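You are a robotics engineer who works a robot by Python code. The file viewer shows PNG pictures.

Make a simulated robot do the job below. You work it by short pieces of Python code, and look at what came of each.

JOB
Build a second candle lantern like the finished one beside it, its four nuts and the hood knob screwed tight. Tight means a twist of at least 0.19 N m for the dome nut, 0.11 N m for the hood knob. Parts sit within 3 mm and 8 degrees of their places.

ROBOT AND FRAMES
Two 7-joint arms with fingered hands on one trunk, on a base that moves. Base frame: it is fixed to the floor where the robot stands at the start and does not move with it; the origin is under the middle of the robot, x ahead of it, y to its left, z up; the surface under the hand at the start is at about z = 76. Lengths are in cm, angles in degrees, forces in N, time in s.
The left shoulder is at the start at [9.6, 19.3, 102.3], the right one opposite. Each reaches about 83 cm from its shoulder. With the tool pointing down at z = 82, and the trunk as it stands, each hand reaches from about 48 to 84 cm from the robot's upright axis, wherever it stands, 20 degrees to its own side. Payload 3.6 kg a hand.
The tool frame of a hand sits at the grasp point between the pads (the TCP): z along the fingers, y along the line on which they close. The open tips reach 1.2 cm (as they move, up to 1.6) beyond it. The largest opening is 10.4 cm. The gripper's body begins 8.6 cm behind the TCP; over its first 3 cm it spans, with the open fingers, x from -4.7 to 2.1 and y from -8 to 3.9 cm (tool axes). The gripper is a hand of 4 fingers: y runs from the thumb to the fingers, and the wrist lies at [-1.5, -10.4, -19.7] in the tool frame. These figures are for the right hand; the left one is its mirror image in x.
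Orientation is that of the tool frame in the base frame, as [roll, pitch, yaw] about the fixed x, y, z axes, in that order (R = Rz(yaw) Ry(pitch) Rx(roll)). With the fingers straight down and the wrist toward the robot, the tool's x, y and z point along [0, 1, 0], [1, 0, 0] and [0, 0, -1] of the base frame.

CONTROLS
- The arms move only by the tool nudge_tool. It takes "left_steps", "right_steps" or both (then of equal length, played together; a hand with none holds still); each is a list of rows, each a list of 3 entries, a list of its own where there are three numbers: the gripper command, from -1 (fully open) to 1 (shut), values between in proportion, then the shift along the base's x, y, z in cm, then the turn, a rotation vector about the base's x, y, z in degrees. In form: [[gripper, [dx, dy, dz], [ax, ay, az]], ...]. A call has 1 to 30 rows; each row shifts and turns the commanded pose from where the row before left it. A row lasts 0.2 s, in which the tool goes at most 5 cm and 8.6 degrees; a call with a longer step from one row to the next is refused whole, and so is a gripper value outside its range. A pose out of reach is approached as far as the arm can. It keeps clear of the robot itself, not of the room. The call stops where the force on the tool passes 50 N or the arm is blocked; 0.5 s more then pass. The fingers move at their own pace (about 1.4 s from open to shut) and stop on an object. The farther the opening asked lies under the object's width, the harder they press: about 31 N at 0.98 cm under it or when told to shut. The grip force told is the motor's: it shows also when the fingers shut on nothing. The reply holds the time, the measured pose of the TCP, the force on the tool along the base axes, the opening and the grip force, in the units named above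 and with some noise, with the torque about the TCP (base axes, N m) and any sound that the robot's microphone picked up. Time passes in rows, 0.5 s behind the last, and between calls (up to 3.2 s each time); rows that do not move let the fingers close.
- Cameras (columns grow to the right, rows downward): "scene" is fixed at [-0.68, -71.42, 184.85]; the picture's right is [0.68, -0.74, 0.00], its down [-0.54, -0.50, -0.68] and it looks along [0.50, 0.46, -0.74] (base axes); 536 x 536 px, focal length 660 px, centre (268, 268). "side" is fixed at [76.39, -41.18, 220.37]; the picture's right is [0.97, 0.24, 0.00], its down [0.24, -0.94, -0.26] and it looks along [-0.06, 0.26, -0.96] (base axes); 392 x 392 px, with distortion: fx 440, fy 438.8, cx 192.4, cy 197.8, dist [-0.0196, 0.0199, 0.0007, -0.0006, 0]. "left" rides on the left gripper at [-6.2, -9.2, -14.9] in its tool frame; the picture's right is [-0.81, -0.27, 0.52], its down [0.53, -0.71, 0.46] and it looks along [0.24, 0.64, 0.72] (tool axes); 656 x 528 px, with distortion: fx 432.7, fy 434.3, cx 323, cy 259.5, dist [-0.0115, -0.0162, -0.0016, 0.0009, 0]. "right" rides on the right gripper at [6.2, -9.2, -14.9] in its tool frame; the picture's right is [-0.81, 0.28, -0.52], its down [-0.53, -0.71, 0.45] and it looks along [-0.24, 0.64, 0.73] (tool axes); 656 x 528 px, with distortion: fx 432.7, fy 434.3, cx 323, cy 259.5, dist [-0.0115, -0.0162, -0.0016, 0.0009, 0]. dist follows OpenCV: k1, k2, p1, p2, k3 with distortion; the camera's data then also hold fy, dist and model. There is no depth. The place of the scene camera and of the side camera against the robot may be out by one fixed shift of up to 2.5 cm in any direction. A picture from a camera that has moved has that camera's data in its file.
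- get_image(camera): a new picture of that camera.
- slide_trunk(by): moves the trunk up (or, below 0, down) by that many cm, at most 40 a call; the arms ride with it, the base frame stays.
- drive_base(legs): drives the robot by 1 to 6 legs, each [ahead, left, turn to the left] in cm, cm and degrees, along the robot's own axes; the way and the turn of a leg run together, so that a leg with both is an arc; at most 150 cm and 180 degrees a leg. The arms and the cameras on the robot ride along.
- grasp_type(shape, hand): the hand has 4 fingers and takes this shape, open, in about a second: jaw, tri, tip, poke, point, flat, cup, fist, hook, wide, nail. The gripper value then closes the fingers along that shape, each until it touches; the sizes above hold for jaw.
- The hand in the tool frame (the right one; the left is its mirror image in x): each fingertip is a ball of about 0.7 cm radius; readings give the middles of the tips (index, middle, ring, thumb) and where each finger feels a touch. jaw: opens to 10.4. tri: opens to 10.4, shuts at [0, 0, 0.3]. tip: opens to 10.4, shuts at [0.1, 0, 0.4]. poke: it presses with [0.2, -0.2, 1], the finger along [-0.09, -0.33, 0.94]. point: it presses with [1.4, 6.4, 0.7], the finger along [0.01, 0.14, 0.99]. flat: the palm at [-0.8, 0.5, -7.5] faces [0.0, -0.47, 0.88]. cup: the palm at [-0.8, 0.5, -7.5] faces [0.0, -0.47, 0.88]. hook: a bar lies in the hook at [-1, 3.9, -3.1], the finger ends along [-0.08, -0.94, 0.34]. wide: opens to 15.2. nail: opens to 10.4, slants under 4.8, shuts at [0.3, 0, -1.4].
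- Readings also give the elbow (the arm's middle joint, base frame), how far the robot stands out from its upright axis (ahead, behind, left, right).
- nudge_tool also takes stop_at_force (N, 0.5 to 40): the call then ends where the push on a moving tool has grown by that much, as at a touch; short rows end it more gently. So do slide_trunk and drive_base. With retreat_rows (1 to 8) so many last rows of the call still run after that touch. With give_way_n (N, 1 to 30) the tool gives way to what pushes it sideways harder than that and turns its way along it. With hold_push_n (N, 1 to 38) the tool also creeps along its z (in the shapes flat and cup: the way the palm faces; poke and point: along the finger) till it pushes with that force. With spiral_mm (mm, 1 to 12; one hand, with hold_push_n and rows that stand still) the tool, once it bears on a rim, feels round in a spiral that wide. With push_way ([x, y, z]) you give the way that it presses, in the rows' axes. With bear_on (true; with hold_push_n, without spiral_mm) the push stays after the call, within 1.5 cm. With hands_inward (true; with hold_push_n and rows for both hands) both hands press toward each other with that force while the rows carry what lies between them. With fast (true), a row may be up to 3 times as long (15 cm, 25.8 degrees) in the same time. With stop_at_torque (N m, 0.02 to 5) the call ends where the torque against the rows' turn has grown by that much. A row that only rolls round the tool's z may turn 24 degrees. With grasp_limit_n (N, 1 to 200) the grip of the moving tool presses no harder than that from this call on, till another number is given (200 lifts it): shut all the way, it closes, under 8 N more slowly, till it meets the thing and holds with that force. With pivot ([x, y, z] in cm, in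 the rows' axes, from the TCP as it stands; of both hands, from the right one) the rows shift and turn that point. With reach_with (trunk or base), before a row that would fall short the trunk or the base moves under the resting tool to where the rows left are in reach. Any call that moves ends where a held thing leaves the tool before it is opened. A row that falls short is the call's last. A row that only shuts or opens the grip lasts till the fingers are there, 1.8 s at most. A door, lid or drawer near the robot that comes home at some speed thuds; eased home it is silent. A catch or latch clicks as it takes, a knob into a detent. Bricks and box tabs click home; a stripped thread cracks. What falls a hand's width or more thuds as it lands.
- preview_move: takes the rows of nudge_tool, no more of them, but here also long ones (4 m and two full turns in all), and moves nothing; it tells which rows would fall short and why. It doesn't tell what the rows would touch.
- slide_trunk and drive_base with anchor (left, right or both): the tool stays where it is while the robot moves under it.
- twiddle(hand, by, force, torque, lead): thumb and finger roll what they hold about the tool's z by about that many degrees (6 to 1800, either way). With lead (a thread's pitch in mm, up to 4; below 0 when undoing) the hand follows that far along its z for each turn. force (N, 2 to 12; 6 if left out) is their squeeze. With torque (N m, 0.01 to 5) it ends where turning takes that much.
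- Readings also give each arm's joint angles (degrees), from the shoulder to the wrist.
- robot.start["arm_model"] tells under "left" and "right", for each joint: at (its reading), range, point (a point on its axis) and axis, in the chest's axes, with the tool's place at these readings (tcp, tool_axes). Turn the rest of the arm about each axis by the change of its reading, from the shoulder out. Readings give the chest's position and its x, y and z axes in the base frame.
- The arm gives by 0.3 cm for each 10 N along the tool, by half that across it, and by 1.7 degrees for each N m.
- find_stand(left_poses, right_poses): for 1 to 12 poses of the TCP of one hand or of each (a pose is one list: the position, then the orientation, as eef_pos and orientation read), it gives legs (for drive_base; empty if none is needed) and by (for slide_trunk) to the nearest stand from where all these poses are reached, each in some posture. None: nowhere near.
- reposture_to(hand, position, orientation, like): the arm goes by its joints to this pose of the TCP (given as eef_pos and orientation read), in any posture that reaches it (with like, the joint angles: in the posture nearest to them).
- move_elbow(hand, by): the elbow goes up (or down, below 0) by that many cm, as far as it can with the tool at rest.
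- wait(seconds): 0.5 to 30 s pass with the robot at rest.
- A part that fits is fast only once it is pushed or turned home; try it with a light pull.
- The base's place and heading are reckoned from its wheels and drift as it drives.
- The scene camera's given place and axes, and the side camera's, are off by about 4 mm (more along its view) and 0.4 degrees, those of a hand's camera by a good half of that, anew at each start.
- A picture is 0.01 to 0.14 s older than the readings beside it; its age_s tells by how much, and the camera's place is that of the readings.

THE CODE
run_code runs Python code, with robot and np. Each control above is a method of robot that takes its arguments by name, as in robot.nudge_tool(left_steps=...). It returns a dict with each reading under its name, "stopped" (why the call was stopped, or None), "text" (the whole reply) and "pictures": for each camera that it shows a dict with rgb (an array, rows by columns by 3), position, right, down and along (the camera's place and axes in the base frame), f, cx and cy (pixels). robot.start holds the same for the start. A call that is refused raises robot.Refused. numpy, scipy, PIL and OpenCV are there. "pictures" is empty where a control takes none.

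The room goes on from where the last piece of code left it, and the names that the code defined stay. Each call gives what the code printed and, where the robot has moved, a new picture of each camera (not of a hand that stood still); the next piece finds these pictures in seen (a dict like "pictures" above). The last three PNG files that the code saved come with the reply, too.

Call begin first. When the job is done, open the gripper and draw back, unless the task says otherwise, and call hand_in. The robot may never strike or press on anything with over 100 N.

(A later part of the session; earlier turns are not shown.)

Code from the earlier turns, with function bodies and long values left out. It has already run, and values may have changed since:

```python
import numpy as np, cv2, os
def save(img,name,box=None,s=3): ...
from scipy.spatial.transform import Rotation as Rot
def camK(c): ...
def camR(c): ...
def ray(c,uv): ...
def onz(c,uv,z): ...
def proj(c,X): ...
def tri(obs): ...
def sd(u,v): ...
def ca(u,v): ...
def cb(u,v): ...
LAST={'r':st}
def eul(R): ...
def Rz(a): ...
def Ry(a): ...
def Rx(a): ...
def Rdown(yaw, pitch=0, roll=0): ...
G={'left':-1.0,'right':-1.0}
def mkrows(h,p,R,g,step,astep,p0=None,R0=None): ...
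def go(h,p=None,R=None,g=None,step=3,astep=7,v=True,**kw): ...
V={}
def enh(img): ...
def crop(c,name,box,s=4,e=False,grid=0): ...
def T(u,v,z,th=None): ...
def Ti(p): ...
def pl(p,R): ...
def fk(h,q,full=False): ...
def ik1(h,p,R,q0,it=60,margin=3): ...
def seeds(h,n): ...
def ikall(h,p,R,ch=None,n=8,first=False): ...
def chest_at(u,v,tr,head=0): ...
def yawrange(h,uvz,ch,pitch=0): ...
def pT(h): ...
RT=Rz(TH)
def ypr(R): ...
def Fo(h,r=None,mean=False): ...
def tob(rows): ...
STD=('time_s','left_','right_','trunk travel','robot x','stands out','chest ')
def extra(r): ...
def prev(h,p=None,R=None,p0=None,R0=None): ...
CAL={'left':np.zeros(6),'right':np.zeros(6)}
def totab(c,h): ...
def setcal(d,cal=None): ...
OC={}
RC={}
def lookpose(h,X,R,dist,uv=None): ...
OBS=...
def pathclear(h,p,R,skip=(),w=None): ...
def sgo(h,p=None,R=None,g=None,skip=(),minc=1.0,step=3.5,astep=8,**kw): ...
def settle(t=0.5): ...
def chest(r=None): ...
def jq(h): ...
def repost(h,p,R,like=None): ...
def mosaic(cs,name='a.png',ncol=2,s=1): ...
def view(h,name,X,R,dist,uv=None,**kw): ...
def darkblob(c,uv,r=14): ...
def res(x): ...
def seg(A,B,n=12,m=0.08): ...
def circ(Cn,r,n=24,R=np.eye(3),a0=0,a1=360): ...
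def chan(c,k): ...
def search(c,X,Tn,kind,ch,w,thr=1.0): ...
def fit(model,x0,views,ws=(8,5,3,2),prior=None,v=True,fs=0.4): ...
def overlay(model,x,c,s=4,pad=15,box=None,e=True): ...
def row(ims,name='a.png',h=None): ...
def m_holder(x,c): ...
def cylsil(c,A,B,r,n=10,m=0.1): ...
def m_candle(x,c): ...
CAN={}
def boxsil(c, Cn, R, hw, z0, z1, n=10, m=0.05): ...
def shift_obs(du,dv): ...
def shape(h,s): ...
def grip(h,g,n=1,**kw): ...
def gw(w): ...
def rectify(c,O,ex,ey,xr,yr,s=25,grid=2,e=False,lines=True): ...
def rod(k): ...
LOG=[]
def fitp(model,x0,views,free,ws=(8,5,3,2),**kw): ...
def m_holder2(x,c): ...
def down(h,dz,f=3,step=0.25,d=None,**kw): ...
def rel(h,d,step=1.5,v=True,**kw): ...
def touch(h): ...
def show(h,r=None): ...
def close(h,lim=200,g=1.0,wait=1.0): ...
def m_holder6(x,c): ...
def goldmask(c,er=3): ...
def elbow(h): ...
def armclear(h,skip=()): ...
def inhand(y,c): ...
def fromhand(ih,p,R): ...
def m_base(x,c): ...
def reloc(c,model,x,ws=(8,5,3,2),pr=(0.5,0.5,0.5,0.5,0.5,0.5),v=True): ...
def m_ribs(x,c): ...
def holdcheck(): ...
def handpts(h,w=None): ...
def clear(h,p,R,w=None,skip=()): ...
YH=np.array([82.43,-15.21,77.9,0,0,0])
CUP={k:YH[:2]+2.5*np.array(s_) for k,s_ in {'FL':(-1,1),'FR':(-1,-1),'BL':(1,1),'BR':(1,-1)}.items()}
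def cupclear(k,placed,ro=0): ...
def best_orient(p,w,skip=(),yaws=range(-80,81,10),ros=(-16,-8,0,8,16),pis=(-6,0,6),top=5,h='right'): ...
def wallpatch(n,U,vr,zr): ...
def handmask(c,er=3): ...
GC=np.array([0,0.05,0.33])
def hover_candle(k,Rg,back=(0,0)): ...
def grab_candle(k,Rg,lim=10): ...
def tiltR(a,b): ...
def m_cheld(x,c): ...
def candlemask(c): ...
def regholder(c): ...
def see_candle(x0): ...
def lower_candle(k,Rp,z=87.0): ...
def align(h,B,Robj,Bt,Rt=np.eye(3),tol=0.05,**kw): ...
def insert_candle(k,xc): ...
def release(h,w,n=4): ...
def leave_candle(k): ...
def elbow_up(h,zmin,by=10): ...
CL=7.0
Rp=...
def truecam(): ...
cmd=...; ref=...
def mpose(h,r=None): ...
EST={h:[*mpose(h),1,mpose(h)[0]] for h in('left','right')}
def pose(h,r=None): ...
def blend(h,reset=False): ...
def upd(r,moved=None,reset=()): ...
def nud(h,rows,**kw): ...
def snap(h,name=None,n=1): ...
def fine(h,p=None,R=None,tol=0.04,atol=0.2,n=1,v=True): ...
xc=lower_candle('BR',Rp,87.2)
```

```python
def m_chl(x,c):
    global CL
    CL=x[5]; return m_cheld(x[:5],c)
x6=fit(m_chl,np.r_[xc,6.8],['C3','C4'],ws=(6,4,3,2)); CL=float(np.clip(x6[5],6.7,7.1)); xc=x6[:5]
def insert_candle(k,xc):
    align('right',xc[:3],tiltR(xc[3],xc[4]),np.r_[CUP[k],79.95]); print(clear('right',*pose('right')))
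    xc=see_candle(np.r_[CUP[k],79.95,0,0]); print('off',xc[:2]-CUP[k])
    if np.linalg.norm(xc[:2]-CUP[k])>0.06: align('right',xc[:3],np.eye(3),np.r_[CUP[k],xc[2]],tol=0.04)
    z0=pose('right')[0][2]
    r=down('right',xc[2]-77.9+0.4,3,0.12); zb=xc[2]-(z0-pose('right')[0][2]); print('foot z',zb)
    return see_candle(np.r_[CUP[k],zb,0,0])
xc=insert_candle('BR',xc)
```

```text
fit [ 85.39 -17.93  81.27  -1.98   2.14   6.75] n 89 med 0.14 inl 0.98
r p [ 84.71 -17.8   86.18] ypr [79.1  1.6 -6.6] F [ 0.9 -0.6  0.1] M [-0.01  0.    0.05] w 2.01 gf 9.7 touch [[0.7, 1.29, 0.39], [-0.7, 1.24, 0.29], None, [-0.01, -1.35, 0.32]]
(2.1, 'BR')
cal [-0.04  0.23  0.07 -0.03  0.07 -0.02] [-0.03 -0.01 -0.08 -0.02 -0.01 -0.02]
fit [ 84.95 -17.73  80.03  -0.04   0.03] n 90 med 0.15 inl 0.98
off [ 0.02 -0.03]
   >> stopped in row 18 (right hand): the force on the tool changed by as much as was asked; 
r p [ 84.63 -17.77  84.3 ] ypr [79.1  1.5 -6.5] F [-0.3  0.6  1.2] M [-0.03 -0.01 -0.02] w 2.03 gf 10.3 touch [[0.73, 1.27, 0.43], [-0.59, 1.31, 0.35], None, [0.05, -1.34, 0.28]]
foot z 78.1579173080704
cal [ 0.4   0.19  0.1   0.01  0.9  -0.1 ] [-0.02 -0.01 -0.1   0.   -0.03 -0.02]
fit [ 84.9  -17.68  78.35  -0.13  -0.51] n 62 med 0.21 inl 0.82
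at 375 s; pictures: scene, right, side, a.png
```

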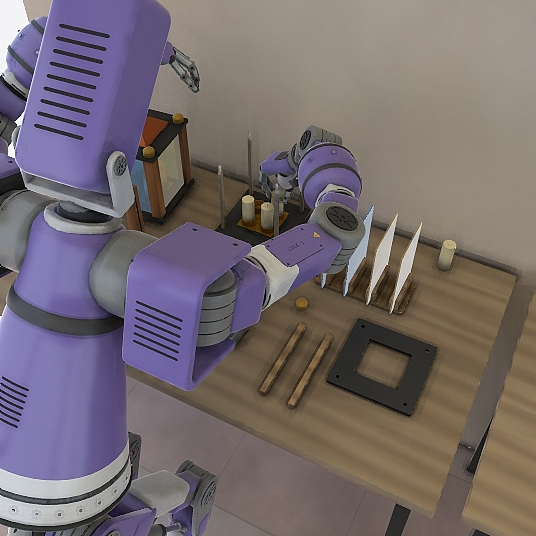

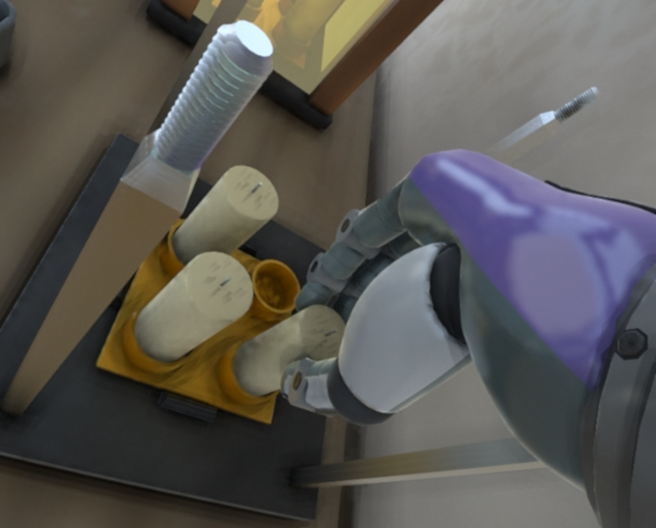

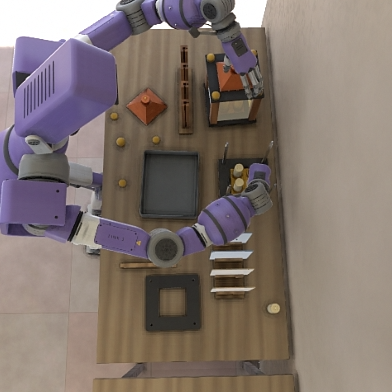

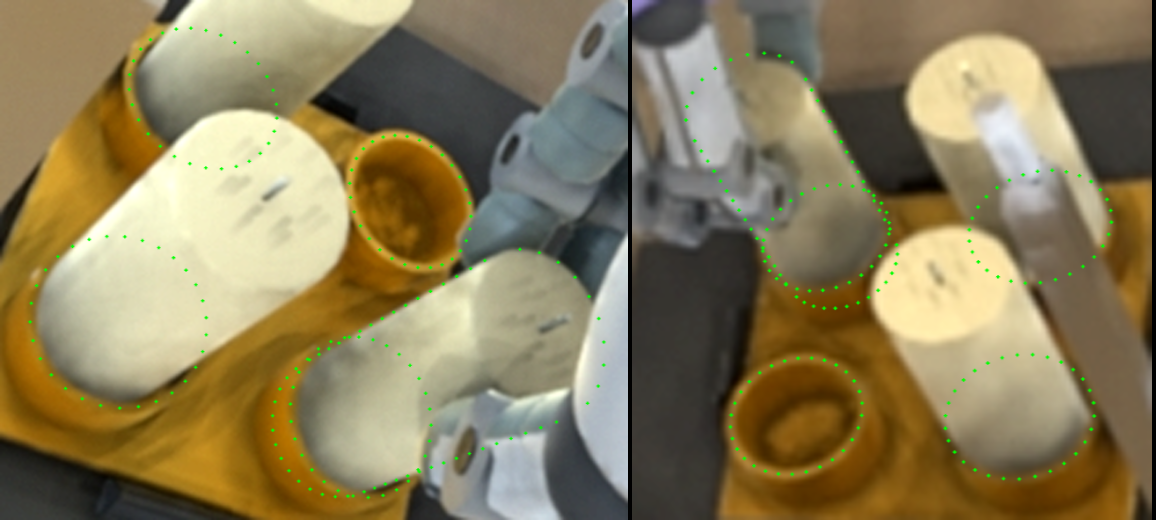

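```python
leave_candle('BR')
sgo('right',[76,-45,104],Rdown(20,0,0),g=gw(4.0)); settle(); snap('right','PN0',2)
sgo('right',[72,-58,101],Rdown(0,0,0)); settle(); snap('right','PN1',2)
sgo('right',[62,-38,106],Rdown(-45,0,0)); settle(); snap('right','PN2',2)
print(best_orient(np.r_[CUP['BL'],84.3],3.3,yaws=range(-50,-19,5),top=6))
p=np.r_[CAN['c4'][:2],82.4]; ch=chest_at(20.56,-14.63,7); ch=(RT.T@ch[0],RT.T@ch[1])
for o in best_orient(p,3.9,('c4',),yaws=range(-70,81,10),pis=(0,6,12),ros=(-16,-8,0,8,16),top=40):
    R=Rdown(*o[1:]); w=p+R@np.array([-1.5,-10.4,-19.7]); d=np.linalg.norm(w-(ch[0]+ch[1]@np.array([2,-19.26,0])))
    if d<60: print(o,d.round(1))
mosaic(['PN0','PN1','PN2'],ncol=3,s=0.8)
```

```text
r p [ 84.63 -17.77  84.3 ] ypr [79.1  1.5 -6.5] F [-0.4  0.1  0.1] M [ 0.01 -0.01 -0.02] w 3.31 gf 0.1 
r p [ 84.76 -17.79  86.81] ypr [79.1  1.5 -6.5] F [ 0.5  0.4 -0.1] M [ 0.03  0.   -0.03] w 3.31 gf 0.1 
r p [ 84.76 -17.78 101.77] ypr [79.1  1.5 -6.5] F [-0.5  0.5  0.1] M [-0.01 -0.02  0.01] w 3.31 gf 0.1 
r p [ 76.01 -44.94 103.99] ypr [20.   0.1  0. ] F [ 0.5 -0.1  0.6] M [0.   0.01 0.  ] w 3.84 gf 0.0 
r p [ 72.04 -58.   101.  ] ypr [-0. -0.  0.] F [-0.1  0.2 -0.1] M [0.   0.01 0.01] w 3.84 gf 0.1 
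r p [ 62.   -37.99 106.05] ypr [-45.1   0.1   0.1] F [ 0.2 -0.1  0.2] M [ 0.01 -0.01 -0.01] w 3.84 gf 0.0 
[((1.1, 'xBR'), -35, 0, -8), ((0.9, 'xFL'), -30, 0, -8), ((1.0, 'xBR'), -35, 0, -16), ((1.0, 'xFL'), -35, -6, 0), ((1.1, 'xBR'), -35, -6, -8), ((0.7, 'FL'), -30, 0, 0)]
((1.7, 'wall'), 50, 6, -16) 58.5
((1.8, 'wall'), 50, 12, -16) 58.5
((1.2, 'wall'), 50, 0, -16) 58.7
((1.0, 'wall'), -60, 0, -8) 58.3
((1.3, 'wall'), 40, 6, -16) 56.6
((0.8, 'panes'), -70, 0, 0) 57.5
((1.0, 'wall'), -40, 0, 16) 53.4
((1.3, 'wall'), 40, 12, -8) 58.7
((1.4, 'wall'), 40, 12, -16) 56.2
((0.9, 'wall'), 40, 0, -16) 57.1
((0.7, 'wall'), -40, 0, 8) 54.0
((0.9, 'wall'), 40, 6, -8) 59.1
((0.9, 'wall'), -30, 6, 16) 52.6
((1.0, 'wall'), 30, 12, -8) 56.6
((0.5, 'wall'), -50, 0, -8) 56.9
((0.6, 'wall'), -30, 0, 16) 54.2
((0.8, 'wall'), 30, 12, 0) 59.0
((0.5, 'panes'), -50, 0, 16) 52.9
at 388 s; pictures: scene, right, side, a.png
```

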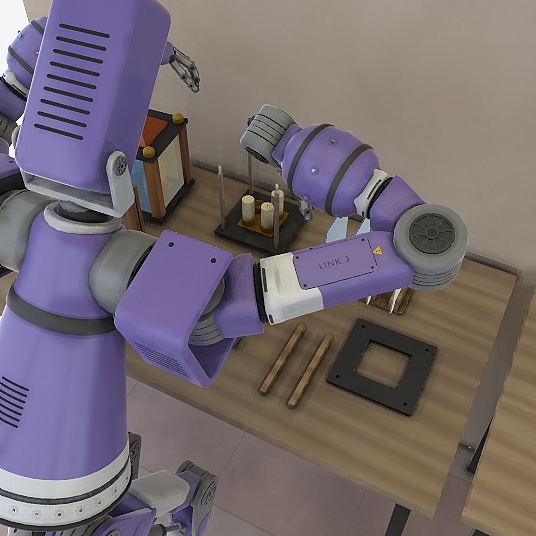

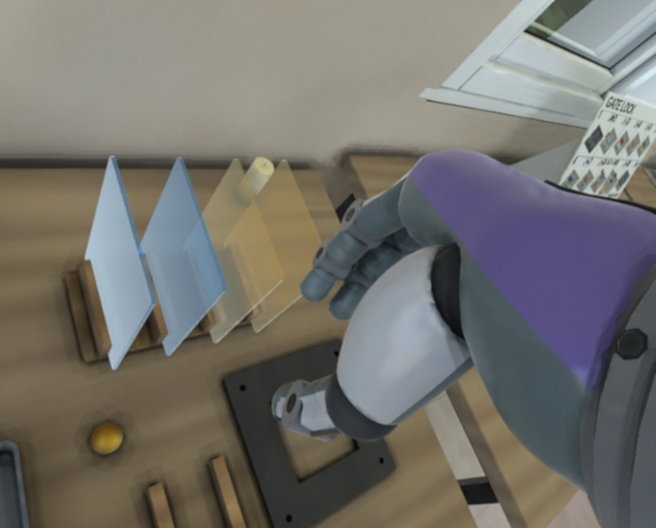

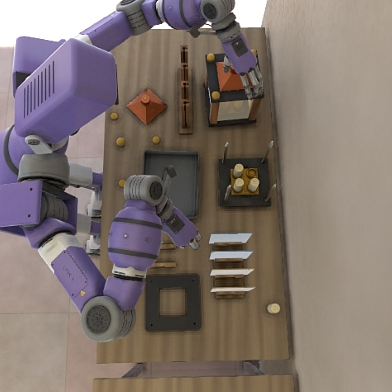

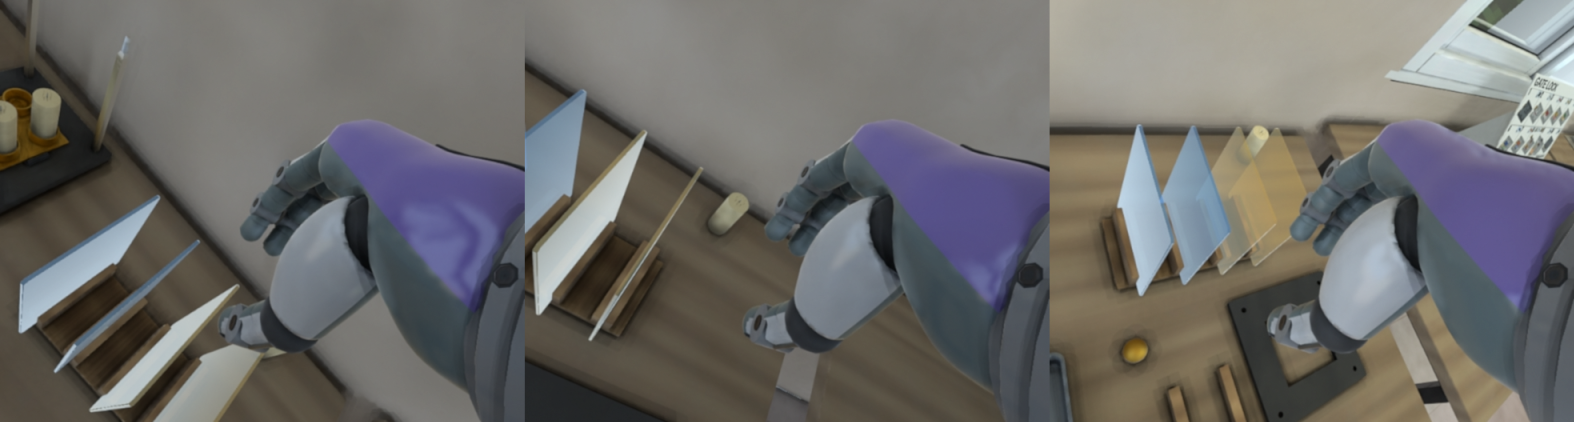

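```python
def pane_segs(c,Cn,R,hw,hh,ht,n=14,edges=(0,1,2)):
    # R columns: width dir, normal, up. edges: 0 top,1 +width side,2 -width side,3 bottom
    out=[]; cp=np.array(c['position']); Cn=np.array(Cn,float); Cr=Cn
    for e in edges:
        o,t,L={0:(R[:,2]*hh,R[:,0],hw),1:(R[:,0]*hw,R[:,2],hh),2:(-R[:,0]*hw,R[:,2],hh),3:(-R[:,2]*hh,R[:,0],hw)}[e]
        side=np.sign((cp-Cn)@R[:,1]); vis=(cp-(Cn+o))@o>0
        m=Cn+o+R[:,1]*ht*(-side if vis else side)
        out.append(seg(m-t*L,m+t*L,n,0.05))
    return out
def m_pane(x,c):
    u,v,z1,hw,a,ln=x; R=Rz(a)@Rx(ln); Cn=np.array([u,v,z1])-R[:,2]*8.3
    return [(s_,'edge','rgb') for s_ in pane_segs(c,Cn,R,hw,8.3,0.15)]
PV=['F0','F3','F4','F6','PN0','PN1','PN2']
for n in PV: handmask(V[n]); V[n]['mask'][:, :300]=False
PANE={}
for i in range(4):
    PANE[i]=fit(m_pane,[75.6,-35.8-5.25*i,93.4,6.2,0.6,0],PV,ws=(8,5,3,2))
row([overlay(lambda x,c:sum([m_pane(PANE[i],c) for i in range(4)],[]),0,n,2,box=b) for n,b in(('PN2',(50,130,350,390)),('PN0',(0,230,350,528)))],name='b.png')
```

```text
fit [ 75.72 -36.07  92.37   6.19  -0.13   0.58] n 126 med 0.31 inl 0.86
fit [ 75.61 -41.24  93.53   6.08   0.15   0.56] n 143 med 0.25 inl 0.96
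fit [ 75.59 -46.35  93.7    6.09   0.4   -0.07] n 216 med 0.36 inl 0.73
fit [ 75.57 -51.6   93.45   6.09   0.34   0.15] n 199 med 0.43 inl 0.73
at 388 s; pictures: b.png
```

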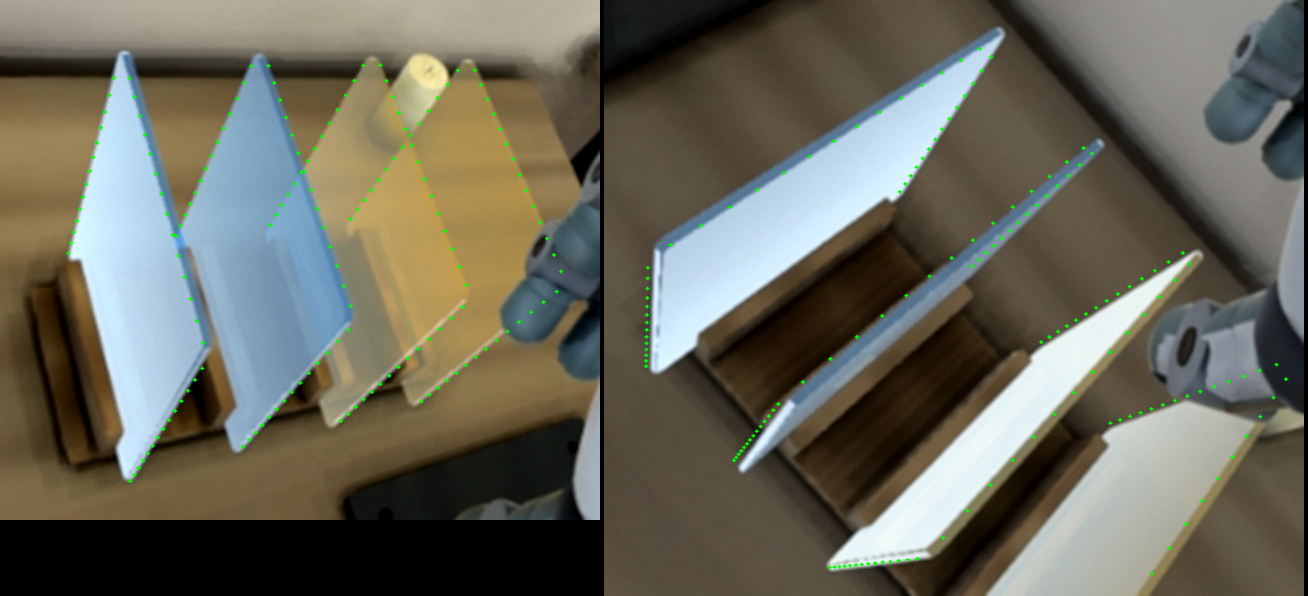

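```python
OBS['panes']=(69.4,81.8,-51.9,-35.7,76,93.7)
def trunk(by,**kw):
    r=upd(robot.slide_trunk(by=by,**kw),reset=('left','right')); print('trunk',r['stopped'],r['chest position']); return r
sgo('left',pose('left')[0]+[-4,3,8],None)
Rg=Rdown(47,1,-13)
sgo('right',[76,-58,106],Rdown(20,0,-10))
trunk(-8); show('left')
sgo('right',[84,-59,97],Rg,g=gw(3.9)); print(elbow('right'),armclear('right'))
x=CAN['c4']
sgo('right',np.r_[x[:2]+[-1,0],90]-Rg@GC,Rg,step=1.5); settle(); handmask(snap('right','C0',2)); print(elbow('right'),armclear('right'))
x=fitp(m_candle,[x[0],x[1],83.2,1.41],['C0'],[0,1],ws=(10,6,3,2))
print(prev('right',np.r_[x[:2],82.1]-Rg@GC,Rg)[:200],clear('right',np.r_[x[:2],82.1]-Rg@GC,Rg,None,('c4',)))
go('right',np.r_[x[:2],85.3]-Rg@GC,Rg,step=0.5,stop_at_force=3); settle(); handmask(snap('right','C1',2)); print(elbow('right'),armclear('right'))
x=fitp(m_candle,x,['C1'],[0,1],ws=(10,6,3,2)); CAN['c4']=x
```

```text
l p [ 74.35   8.05 116.27] ypr [-55.1   9.7   0. ] F [-0.5 -0.8  0.2] M [-0.01  0.02  0.02] w 10.37 gf 0.0 
r p [ 76.03 -58.05 106.  ] ypr [ 20.   0. -10.] F [-0.3 -0.7  0.1] M [-0.   -0.04  0.01] w 3.84 gf 0.1 
trunk None [30.11, -7.11, 109.98]
l p [ 74.41   8.11 108.39] ypr [-55.2   9.5   0.3] F [-0.7  0.1 -0.7] M [ 0.01  0.01 -0.02] w 10.37 gf 0.1 
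r p [ 84.11 -58.91  96.98] ypr [ 47.2   0.8 -12.8] F [-0.1 -0.1 -1.2] M [-0.01 -0.02  0.02] w 3.84 gf 0.0 
[ 48.74 -57.85 105.46] (14.9, 'panes')
r p [ 87.77 -57.29  90.3 ] ypr [ 47.    1.  -12.9] F [-0.6 -0.6 -0.7] M [-0.02 -0.03 -0.04] w 3.84 gf 0.1 
[ 50.95 -55.53 103.46] (9.4, 'panes')
fit [ 88.97 -57.28] n 31 med 0.14 inl 1.0
every row is in reach
right fingertips at the last pose, as now bent (base frame): [[101.5, -28.7, 81.8], [103.1, -29.6, 82.3], [101.6, -32.8, 88.3], [99.7, -34.0, 82.1]] (0.9, 'wall')
r p [ 88.9  -57.29  85.62] ypr [ 46.9   1.  -13.1] F [ 0.2 -0.5  0.6] M [-0.   -0.01  0.03] w 3.84 gf 0.0 
[ 52.01 -53.91 101.88] (6.1, 'panes')
fit [ 88.92 -57.16] n 31 med 0.09 inl 1.0
at 400 s; pictures: scene, right, left, side
```

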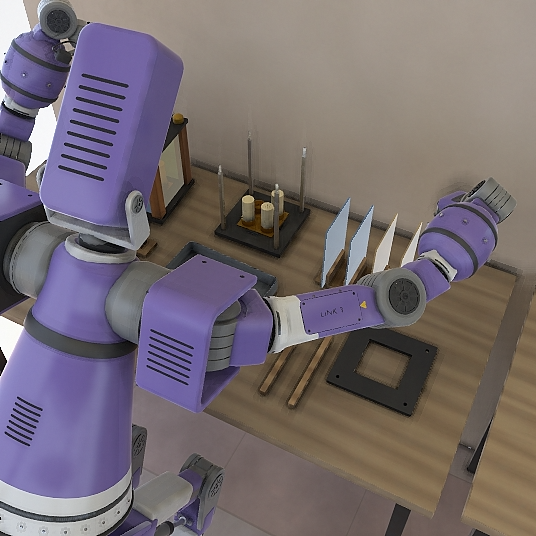

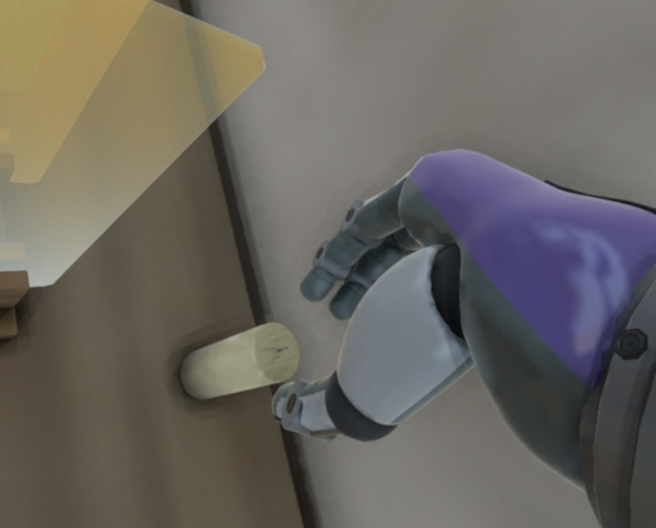

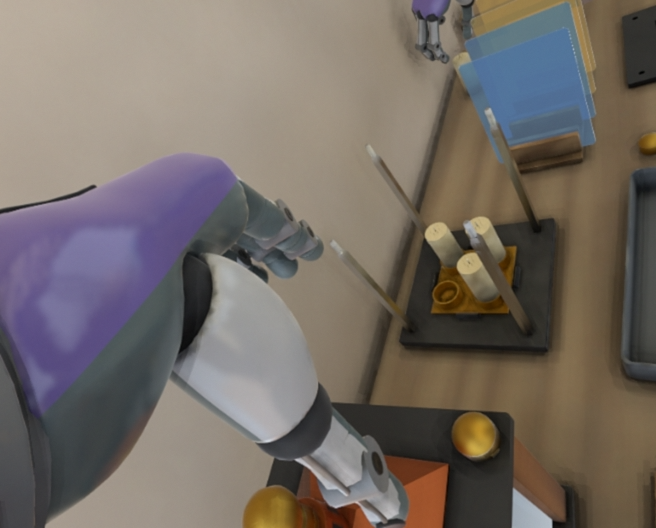

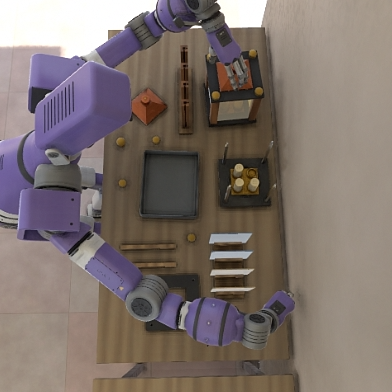

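```python
ok=grab_candle('c4',Rg); print(ok,armclear('right'))
if ok:
    rel('right',[-2,-1,6],1.5,v=False); sgo('right',[84,-60,98],Rdown(35,1,-13),step=2)
    trunk(8)
    Rp=Rdown(-35,1,-13)
    sgo('right',[76,-42,107],Rdown(0,1,-13),step=3,astep=6)
    sgo('left',[76.5,5,108.5],Rdown(-55,10))
    sgo('right',np.r_[CUP['BL']+[-2,-4],106]-Rp@GC,Rp,step=2,astep=6); print(elbow('right'),jq('right'))
    print(prev('right',np.r_[CUP['BL'],84]-Rp@GC,Rp)[:300])
```

```text
r p [ 88.8  -57.15  82.39] ypr [ 47.    1.  -13.1] F [-0.9  0.  -0.6] M [-0.04  0.02  0.02] w 3.84 gf 0.0 
r p [ 88.8  -57.15  82.39] ypr [ 47.    1.  -13.1] F [-0.9  0.  -0.6] M [-0.04  0.02  0.02] w 3.84 gf 0.0 
r p [ 88.8  -57.15  82.39] ypr [ 47.    1.  -13.1] F [ 0.1  0.1 -0.1] M [-0.04 -0.02  0.  ] w 2.09 gf 10.2 touch [[0.63, 1.32, 0.39], [-0.68, 1.26, 0.29], None, [0.02, -1.32, 0.35]]
r p [ 88.79 -57.17  85.4 ] ypr [ 47.    0.9 -13.1] F [-0.4 -0.5 -1. ] M [0.05 0.02 0.02] w 2.09 gf 10.1 touch [[0.58, 1.29, 0.35], [-0.83, 1.3, 0.29], None, [-0.04, -1.32, 0.35]]
True (6.0, 'panes')
r p [ 83.99 -59.99  97.99] ypr [ 35.   1. -13.] F [-1.  -0.9  0.3] M [0.   0.01 0.  ] w 1.89 gf 10.1 touch [[0.56, 1.28, 0.46], [-0.76, 1.3, 0.35], None, [-0.14, -1.32, 0.46]]
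trunk None [28.74, -7.41, 117.51]
r p [ 76.07 -42.04 107.15] ypr [  0.1   1.1 -13.2] F [ 0.3  0.6 -0.1] M [0.01 0.03 0.03] w 1.93 gf 10.1 touch [[0.63, 1.34, 0.39], [-0.62, 1.4, 0.37], None, [0.0, -1.34, 0.39]]
l p [ 76.55   5.   108.52] ypr [-55.1   9.9   0. ] F [-0.1  0.3 -0.4] M [ 0.01  0.02 -0.02] w 10.37 gf 0.1 
r p [ 82.94 -16.59 106.37] ypr [-35.    0.9 -13. ] F [-0.6  0.3 -0.9] M [0.02 0.01 0.04] w 1.94 gf 9.8 touch [[0.53, 1.3, 0.29], [-0.62, 1.33, 0.44], None, [0.03, -1.25, 0.39]]
[ 58.26 -30.54 121.72] [ 128.3   -1.2  -87.9   55.4   58.  -107.5   79.5]
every row is in reach
right fingertips at the last pose, as now bent (base frame): [[87.1, 10.7, 83.8], [86.6, 9.2, 84.1], [84.4, 9.9, 91.3], [83.5, 11.1, 84.0]]
at 416 s; pictures: scene, right, left, side
```

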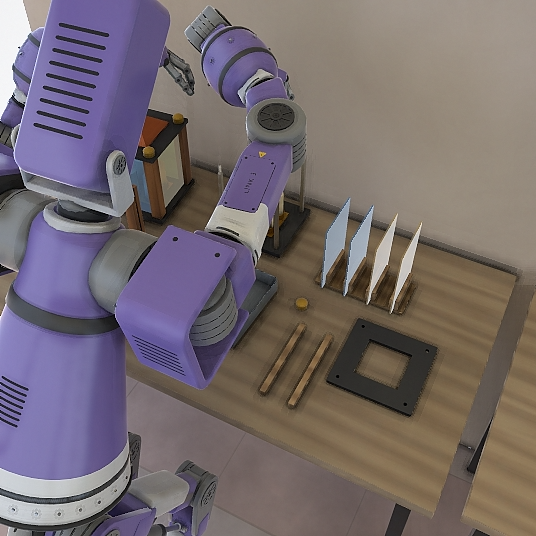

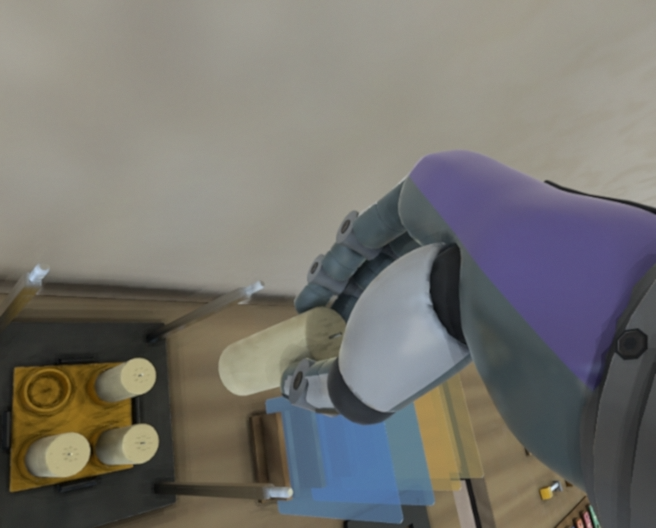

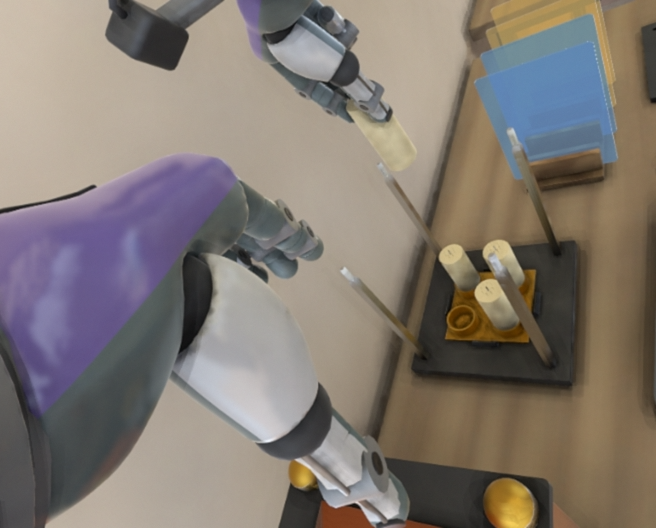

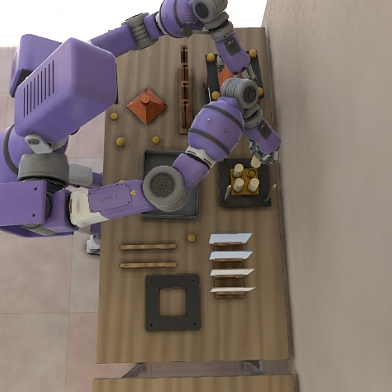

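```python
def handhand(pr=None,pl_=None):
    pr=pr or pose('right'); pl_=pl_ or pose('left'); a=handpts('right');b=handpts('left')
    A=pr[0]+a[:,:3]@pr[1].T; B=pl_[0]+b[:,:3]@pl_[1].T
    return round(float((np.linalg.norm(A[:,None]-B[None],axis=2)-a[:,3][:,None]-b[:,3][None]).min()),1)
_clear0=clear
def clear(h,p,R,w=None,skip=()):
    b=_clear0(h,p,R,w,skip)
    if 'hand' in skip: return b
    d=handhand(pr=(p,R)) if h=='right' else handhand(pl_=(p,R))
    return min(b,(d,'hand'))
p,R=pose('right'); xc=see_candle(np.r_[p+R@GC-[0,0,6.1],0,0]); os.replace('a.png','b.png')
c=V['C3']; cam_B=camR(c)@(xc[:3]-c['position']); cam_ax=camR(c)@tiltR(xc[3],xc[4])[:,2]
def candle_from_cam():
    c=snap('right','C3',2); regholder(c); print('cal',(c['cal']-CAL['right']).round(2)); B=c['position']+camR(c).T@cam_B; ax=camR(c).T@cam_ax
    x=np.r_[B,np.degrees(np.arctan2(ax[0],ax[2])),np.degrees(np.arcsin(ax[1]))]; print('candle',x,x[:2]-CUP['BL'])
    row([overlay(lambda y,c:m_cheld(y,c)+m_holder6(YH,c)[4:],x,c,3,10)]); return x
sgo('left',[62,22,114],Rdown(-40,10))
align('right',xc[:3],tiltR(xc[3],xc[4]),np.r_[CUP['BL'],99.5]); Rp=pose('right')[1]; p=pose('right')[0]
print([clear('right',p-[0,0,dz],Rp,3.3) for dz in(5,10,15,19,21.4)])
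```

```text
cal [-0.14  0.    0.04 -0.15  0.04  0.  ] [-0.04  0.06 -0.21  0.02  0.   -0.01]
fit [ 83.01 -16.88 100.28   1.33   1.85] n 73 med 0.18 inl 0.92
l p [ 62.01  21.96 113.96] ypr [-39.9  10.   -0. ] F [-0.2  0.4  0.4] M [-0.    0.03  0.  ] w 10.37 gf 0.0 
r p [ 84.73 -12.59 105.59] ypr [-35.    1.  -10.7] F [-0.1 -0.3 -1.1] M [ 0.03  0.01 -0.01] w 2.17 gf 9.8 touch [[0.7, 1.29, 0.36], [-0.68, 1.33, 0.29], None, [0.0, -1.27, 0.32]]
[(4.2, 'wall'), (4.0, 'BL'), (2.6, 'BL'), (1.4, 'xFL'), (1.0, 'xFL')]
at 419 s; pictures: scene, right, left, side, b.png
```

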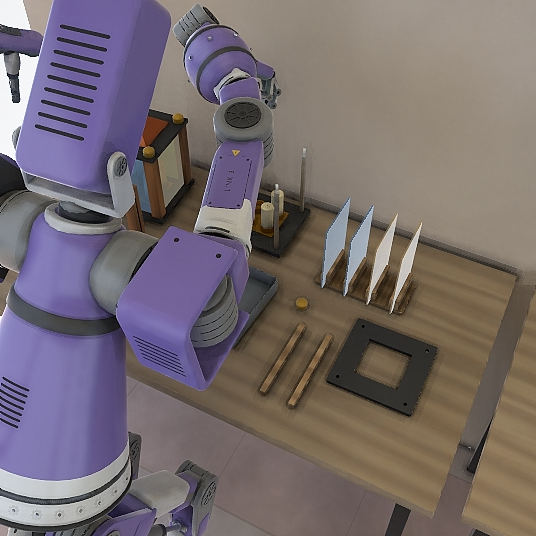

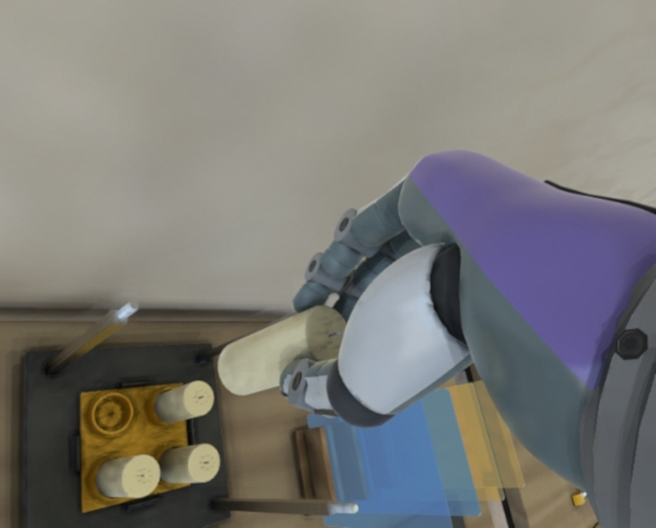

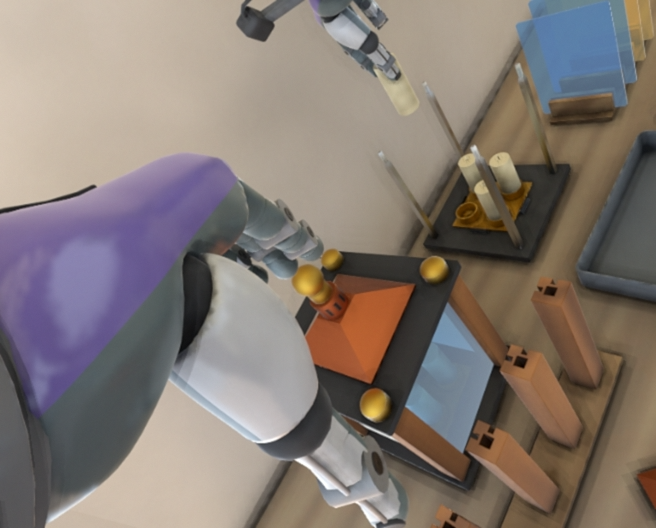

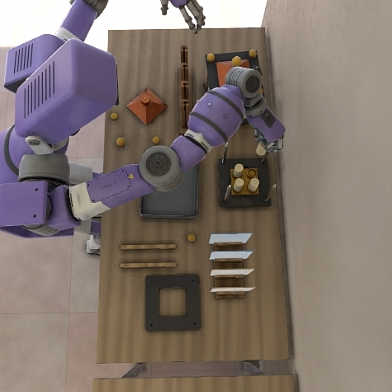

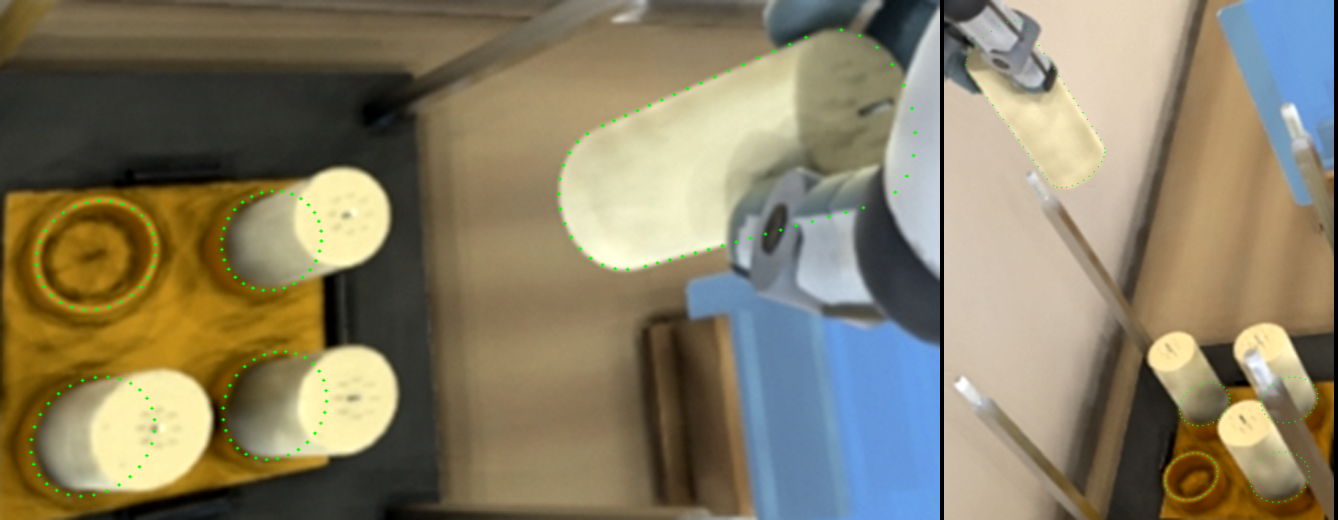

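```python
r=down('right',12,3,0.5); print(armclear('right'))
if not r['stopped']:
    r=down('right',7.2,3,0.5); print(armclear('right')); settle()
    xc=candle_from_cam(); os.replace('a.png','b.png'); xs=see_candle(xc)
```

```text
r p [ 84.71 -12.58  93.55] ypr [-35.    0.9 -10.7] F [ 0.3 -0.8 -0.4] M [-0.02  0.01  0.01] w 2.2 gf 10.4 touch [[0.58, 1.28, 0.36], [-0.7, 1.31, 0.31], None, [0.11, -1.28, 0.28]]
(11.4, 'FL')
r p [ 84.76 -12.56  86.36] ypr [-35.    0.8 -10.7] F [-0.  -0.1 -0.8] M [ 0.02 -0.01  0.  ] w 2.22 gf 9.8 touch [[0.65, 1.27, 0.43], [-0.58, 1.34, 0.26], None, [-0.01, -1.31, 0.31]]
(5.0, 'FL')
cal [-0.18  0.01  0.12  0.    0.02 -0.02]
candle [ 84.91 -12.7   80.15   0.16  -0.14] [-0.02  0.01]
cal [-0.18  0.02  0.12 -0.01  0.02 -0.02] [ 0.09 -0.02  0.01  0.02 -0.05  0.02]
fit [ 84.87 -12.68  80.25   1.05  -0.79] n 91 med 0.17 inl 1.0
at 429 s; pictures: scene, right, side, b.png, a.png
```

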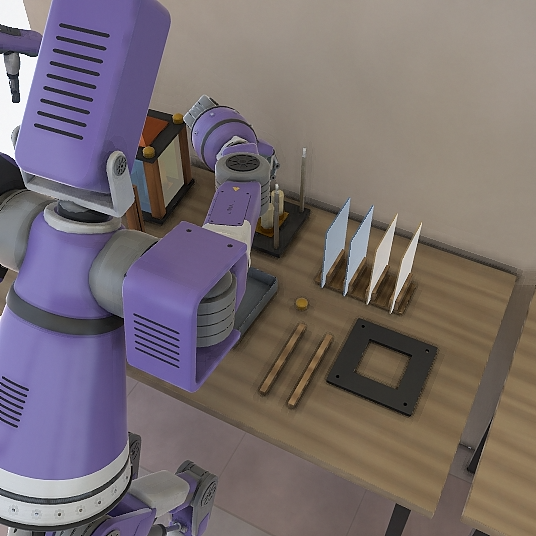

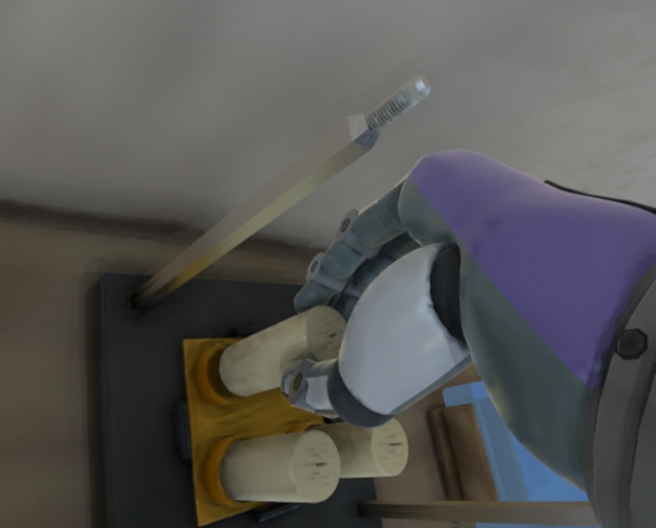

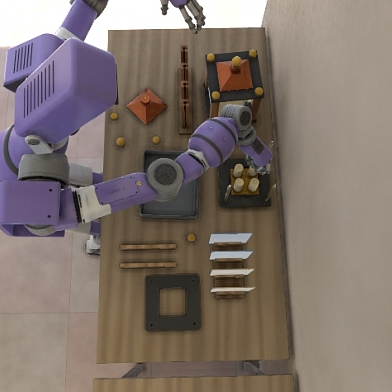

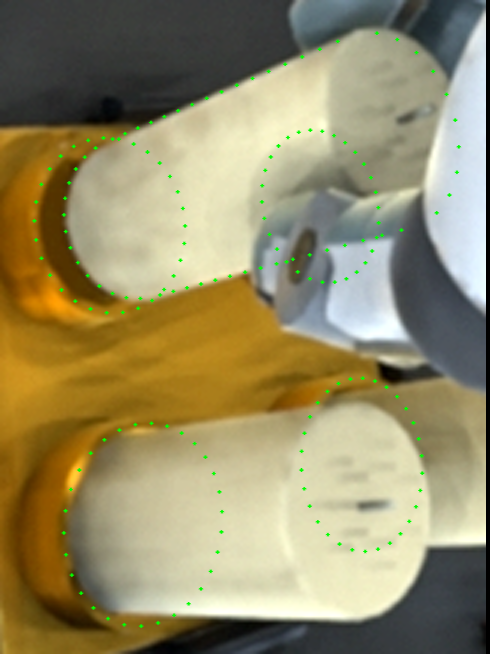

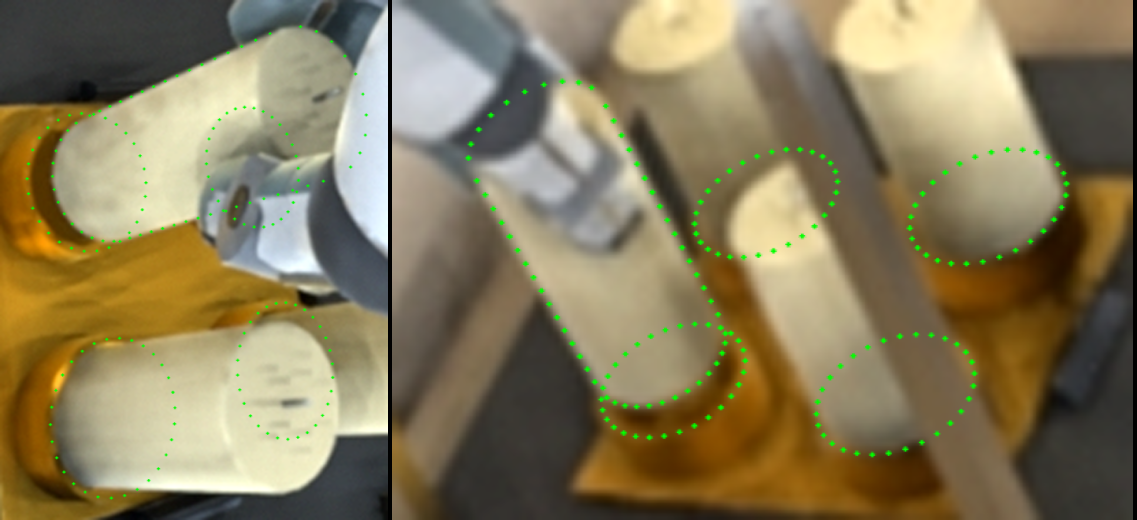

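```python
r=down('right',2.6,3,0.12)
if pose('right')[0][2]<84.55:
    leave_candle('BL')
    sgo('right',[70,-22,106],Rdown(10,0,0))
    got=[]
    view('right','P0',[61,14,88],Rdown(50,0),42,(190,230))
    view('left','P1',[61,14,88],Rdown(-20,-5),40,(480,280))
    view('left','P2',[61,14,88],Rdown(20,-10),40,(480,250))
    view('left','P3',[61,14,88],Rdown(-60,-15),40,(480,280))
    mosaic(got)
```

```text
>> stopped in row 21 (right hand): the force on the tool changed by as much as was asked; 
r p [ 84.81 -12.51  84.23] ypr [-35.1   0.8 -10.6] F [ 0.5 -0.1 -0.2] M [-0.02 -0.01  0.03] w 2.28 gf 9.9 touch [[0.58, 1.24, 0.4], [-0.77, 1.3, 0.34], None, [0.05, -1.25, 0.33]]
r p [ 84.81 -12.51  84.23] ypr [-35.1   0.8 -10.6] F [-0.3  0.1 -0.1] M [ 0.02 -0.03  0.  ] w 3.42 gf 0.0 
r p [ 84.79 -12.63  86.73] ypr [-35.1   0.7 -10.6] F [ 0.5 -0.4 -0.6] M [-0.01  0.02 -0.02] w 3.42 gf 0.1 
r p [ 84.78 -12.66 101.69] ypr [-35.    0.7 -10.6] F [0.8 0.1 0. ] M [ 0.02 -0.01  0.  ] w 3.42 gf 0.0 
r p [ 69.95 -21.98 105.97] ypr [10.   0.  -0.1] F [ 0.  -0.2 -0.4] M [ 0.01 -0.02 -0.01] w 3.44 gf 0.1 
P0 [ 57.22  -2.7  107.28] [124.1  14.5 -74.3 121.6  72.3 -82.1  58.6]
P1 [ 55.74  23.46 109.08] [  32.    70.6   41.6  123.1   92.3 -106.3    6.4]
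P2 [ 50.2   19.18 108.94] [  19.8   77.8   53.5  142.3   91.8 -115.3   60.2]
P3 [ 64.98  21.37 110.18] [ -2.4 111.7  43.1  93.7 123.9 -81.9 -41.7]
at 451 s; pictures: scene, right, left, side, a.png
```

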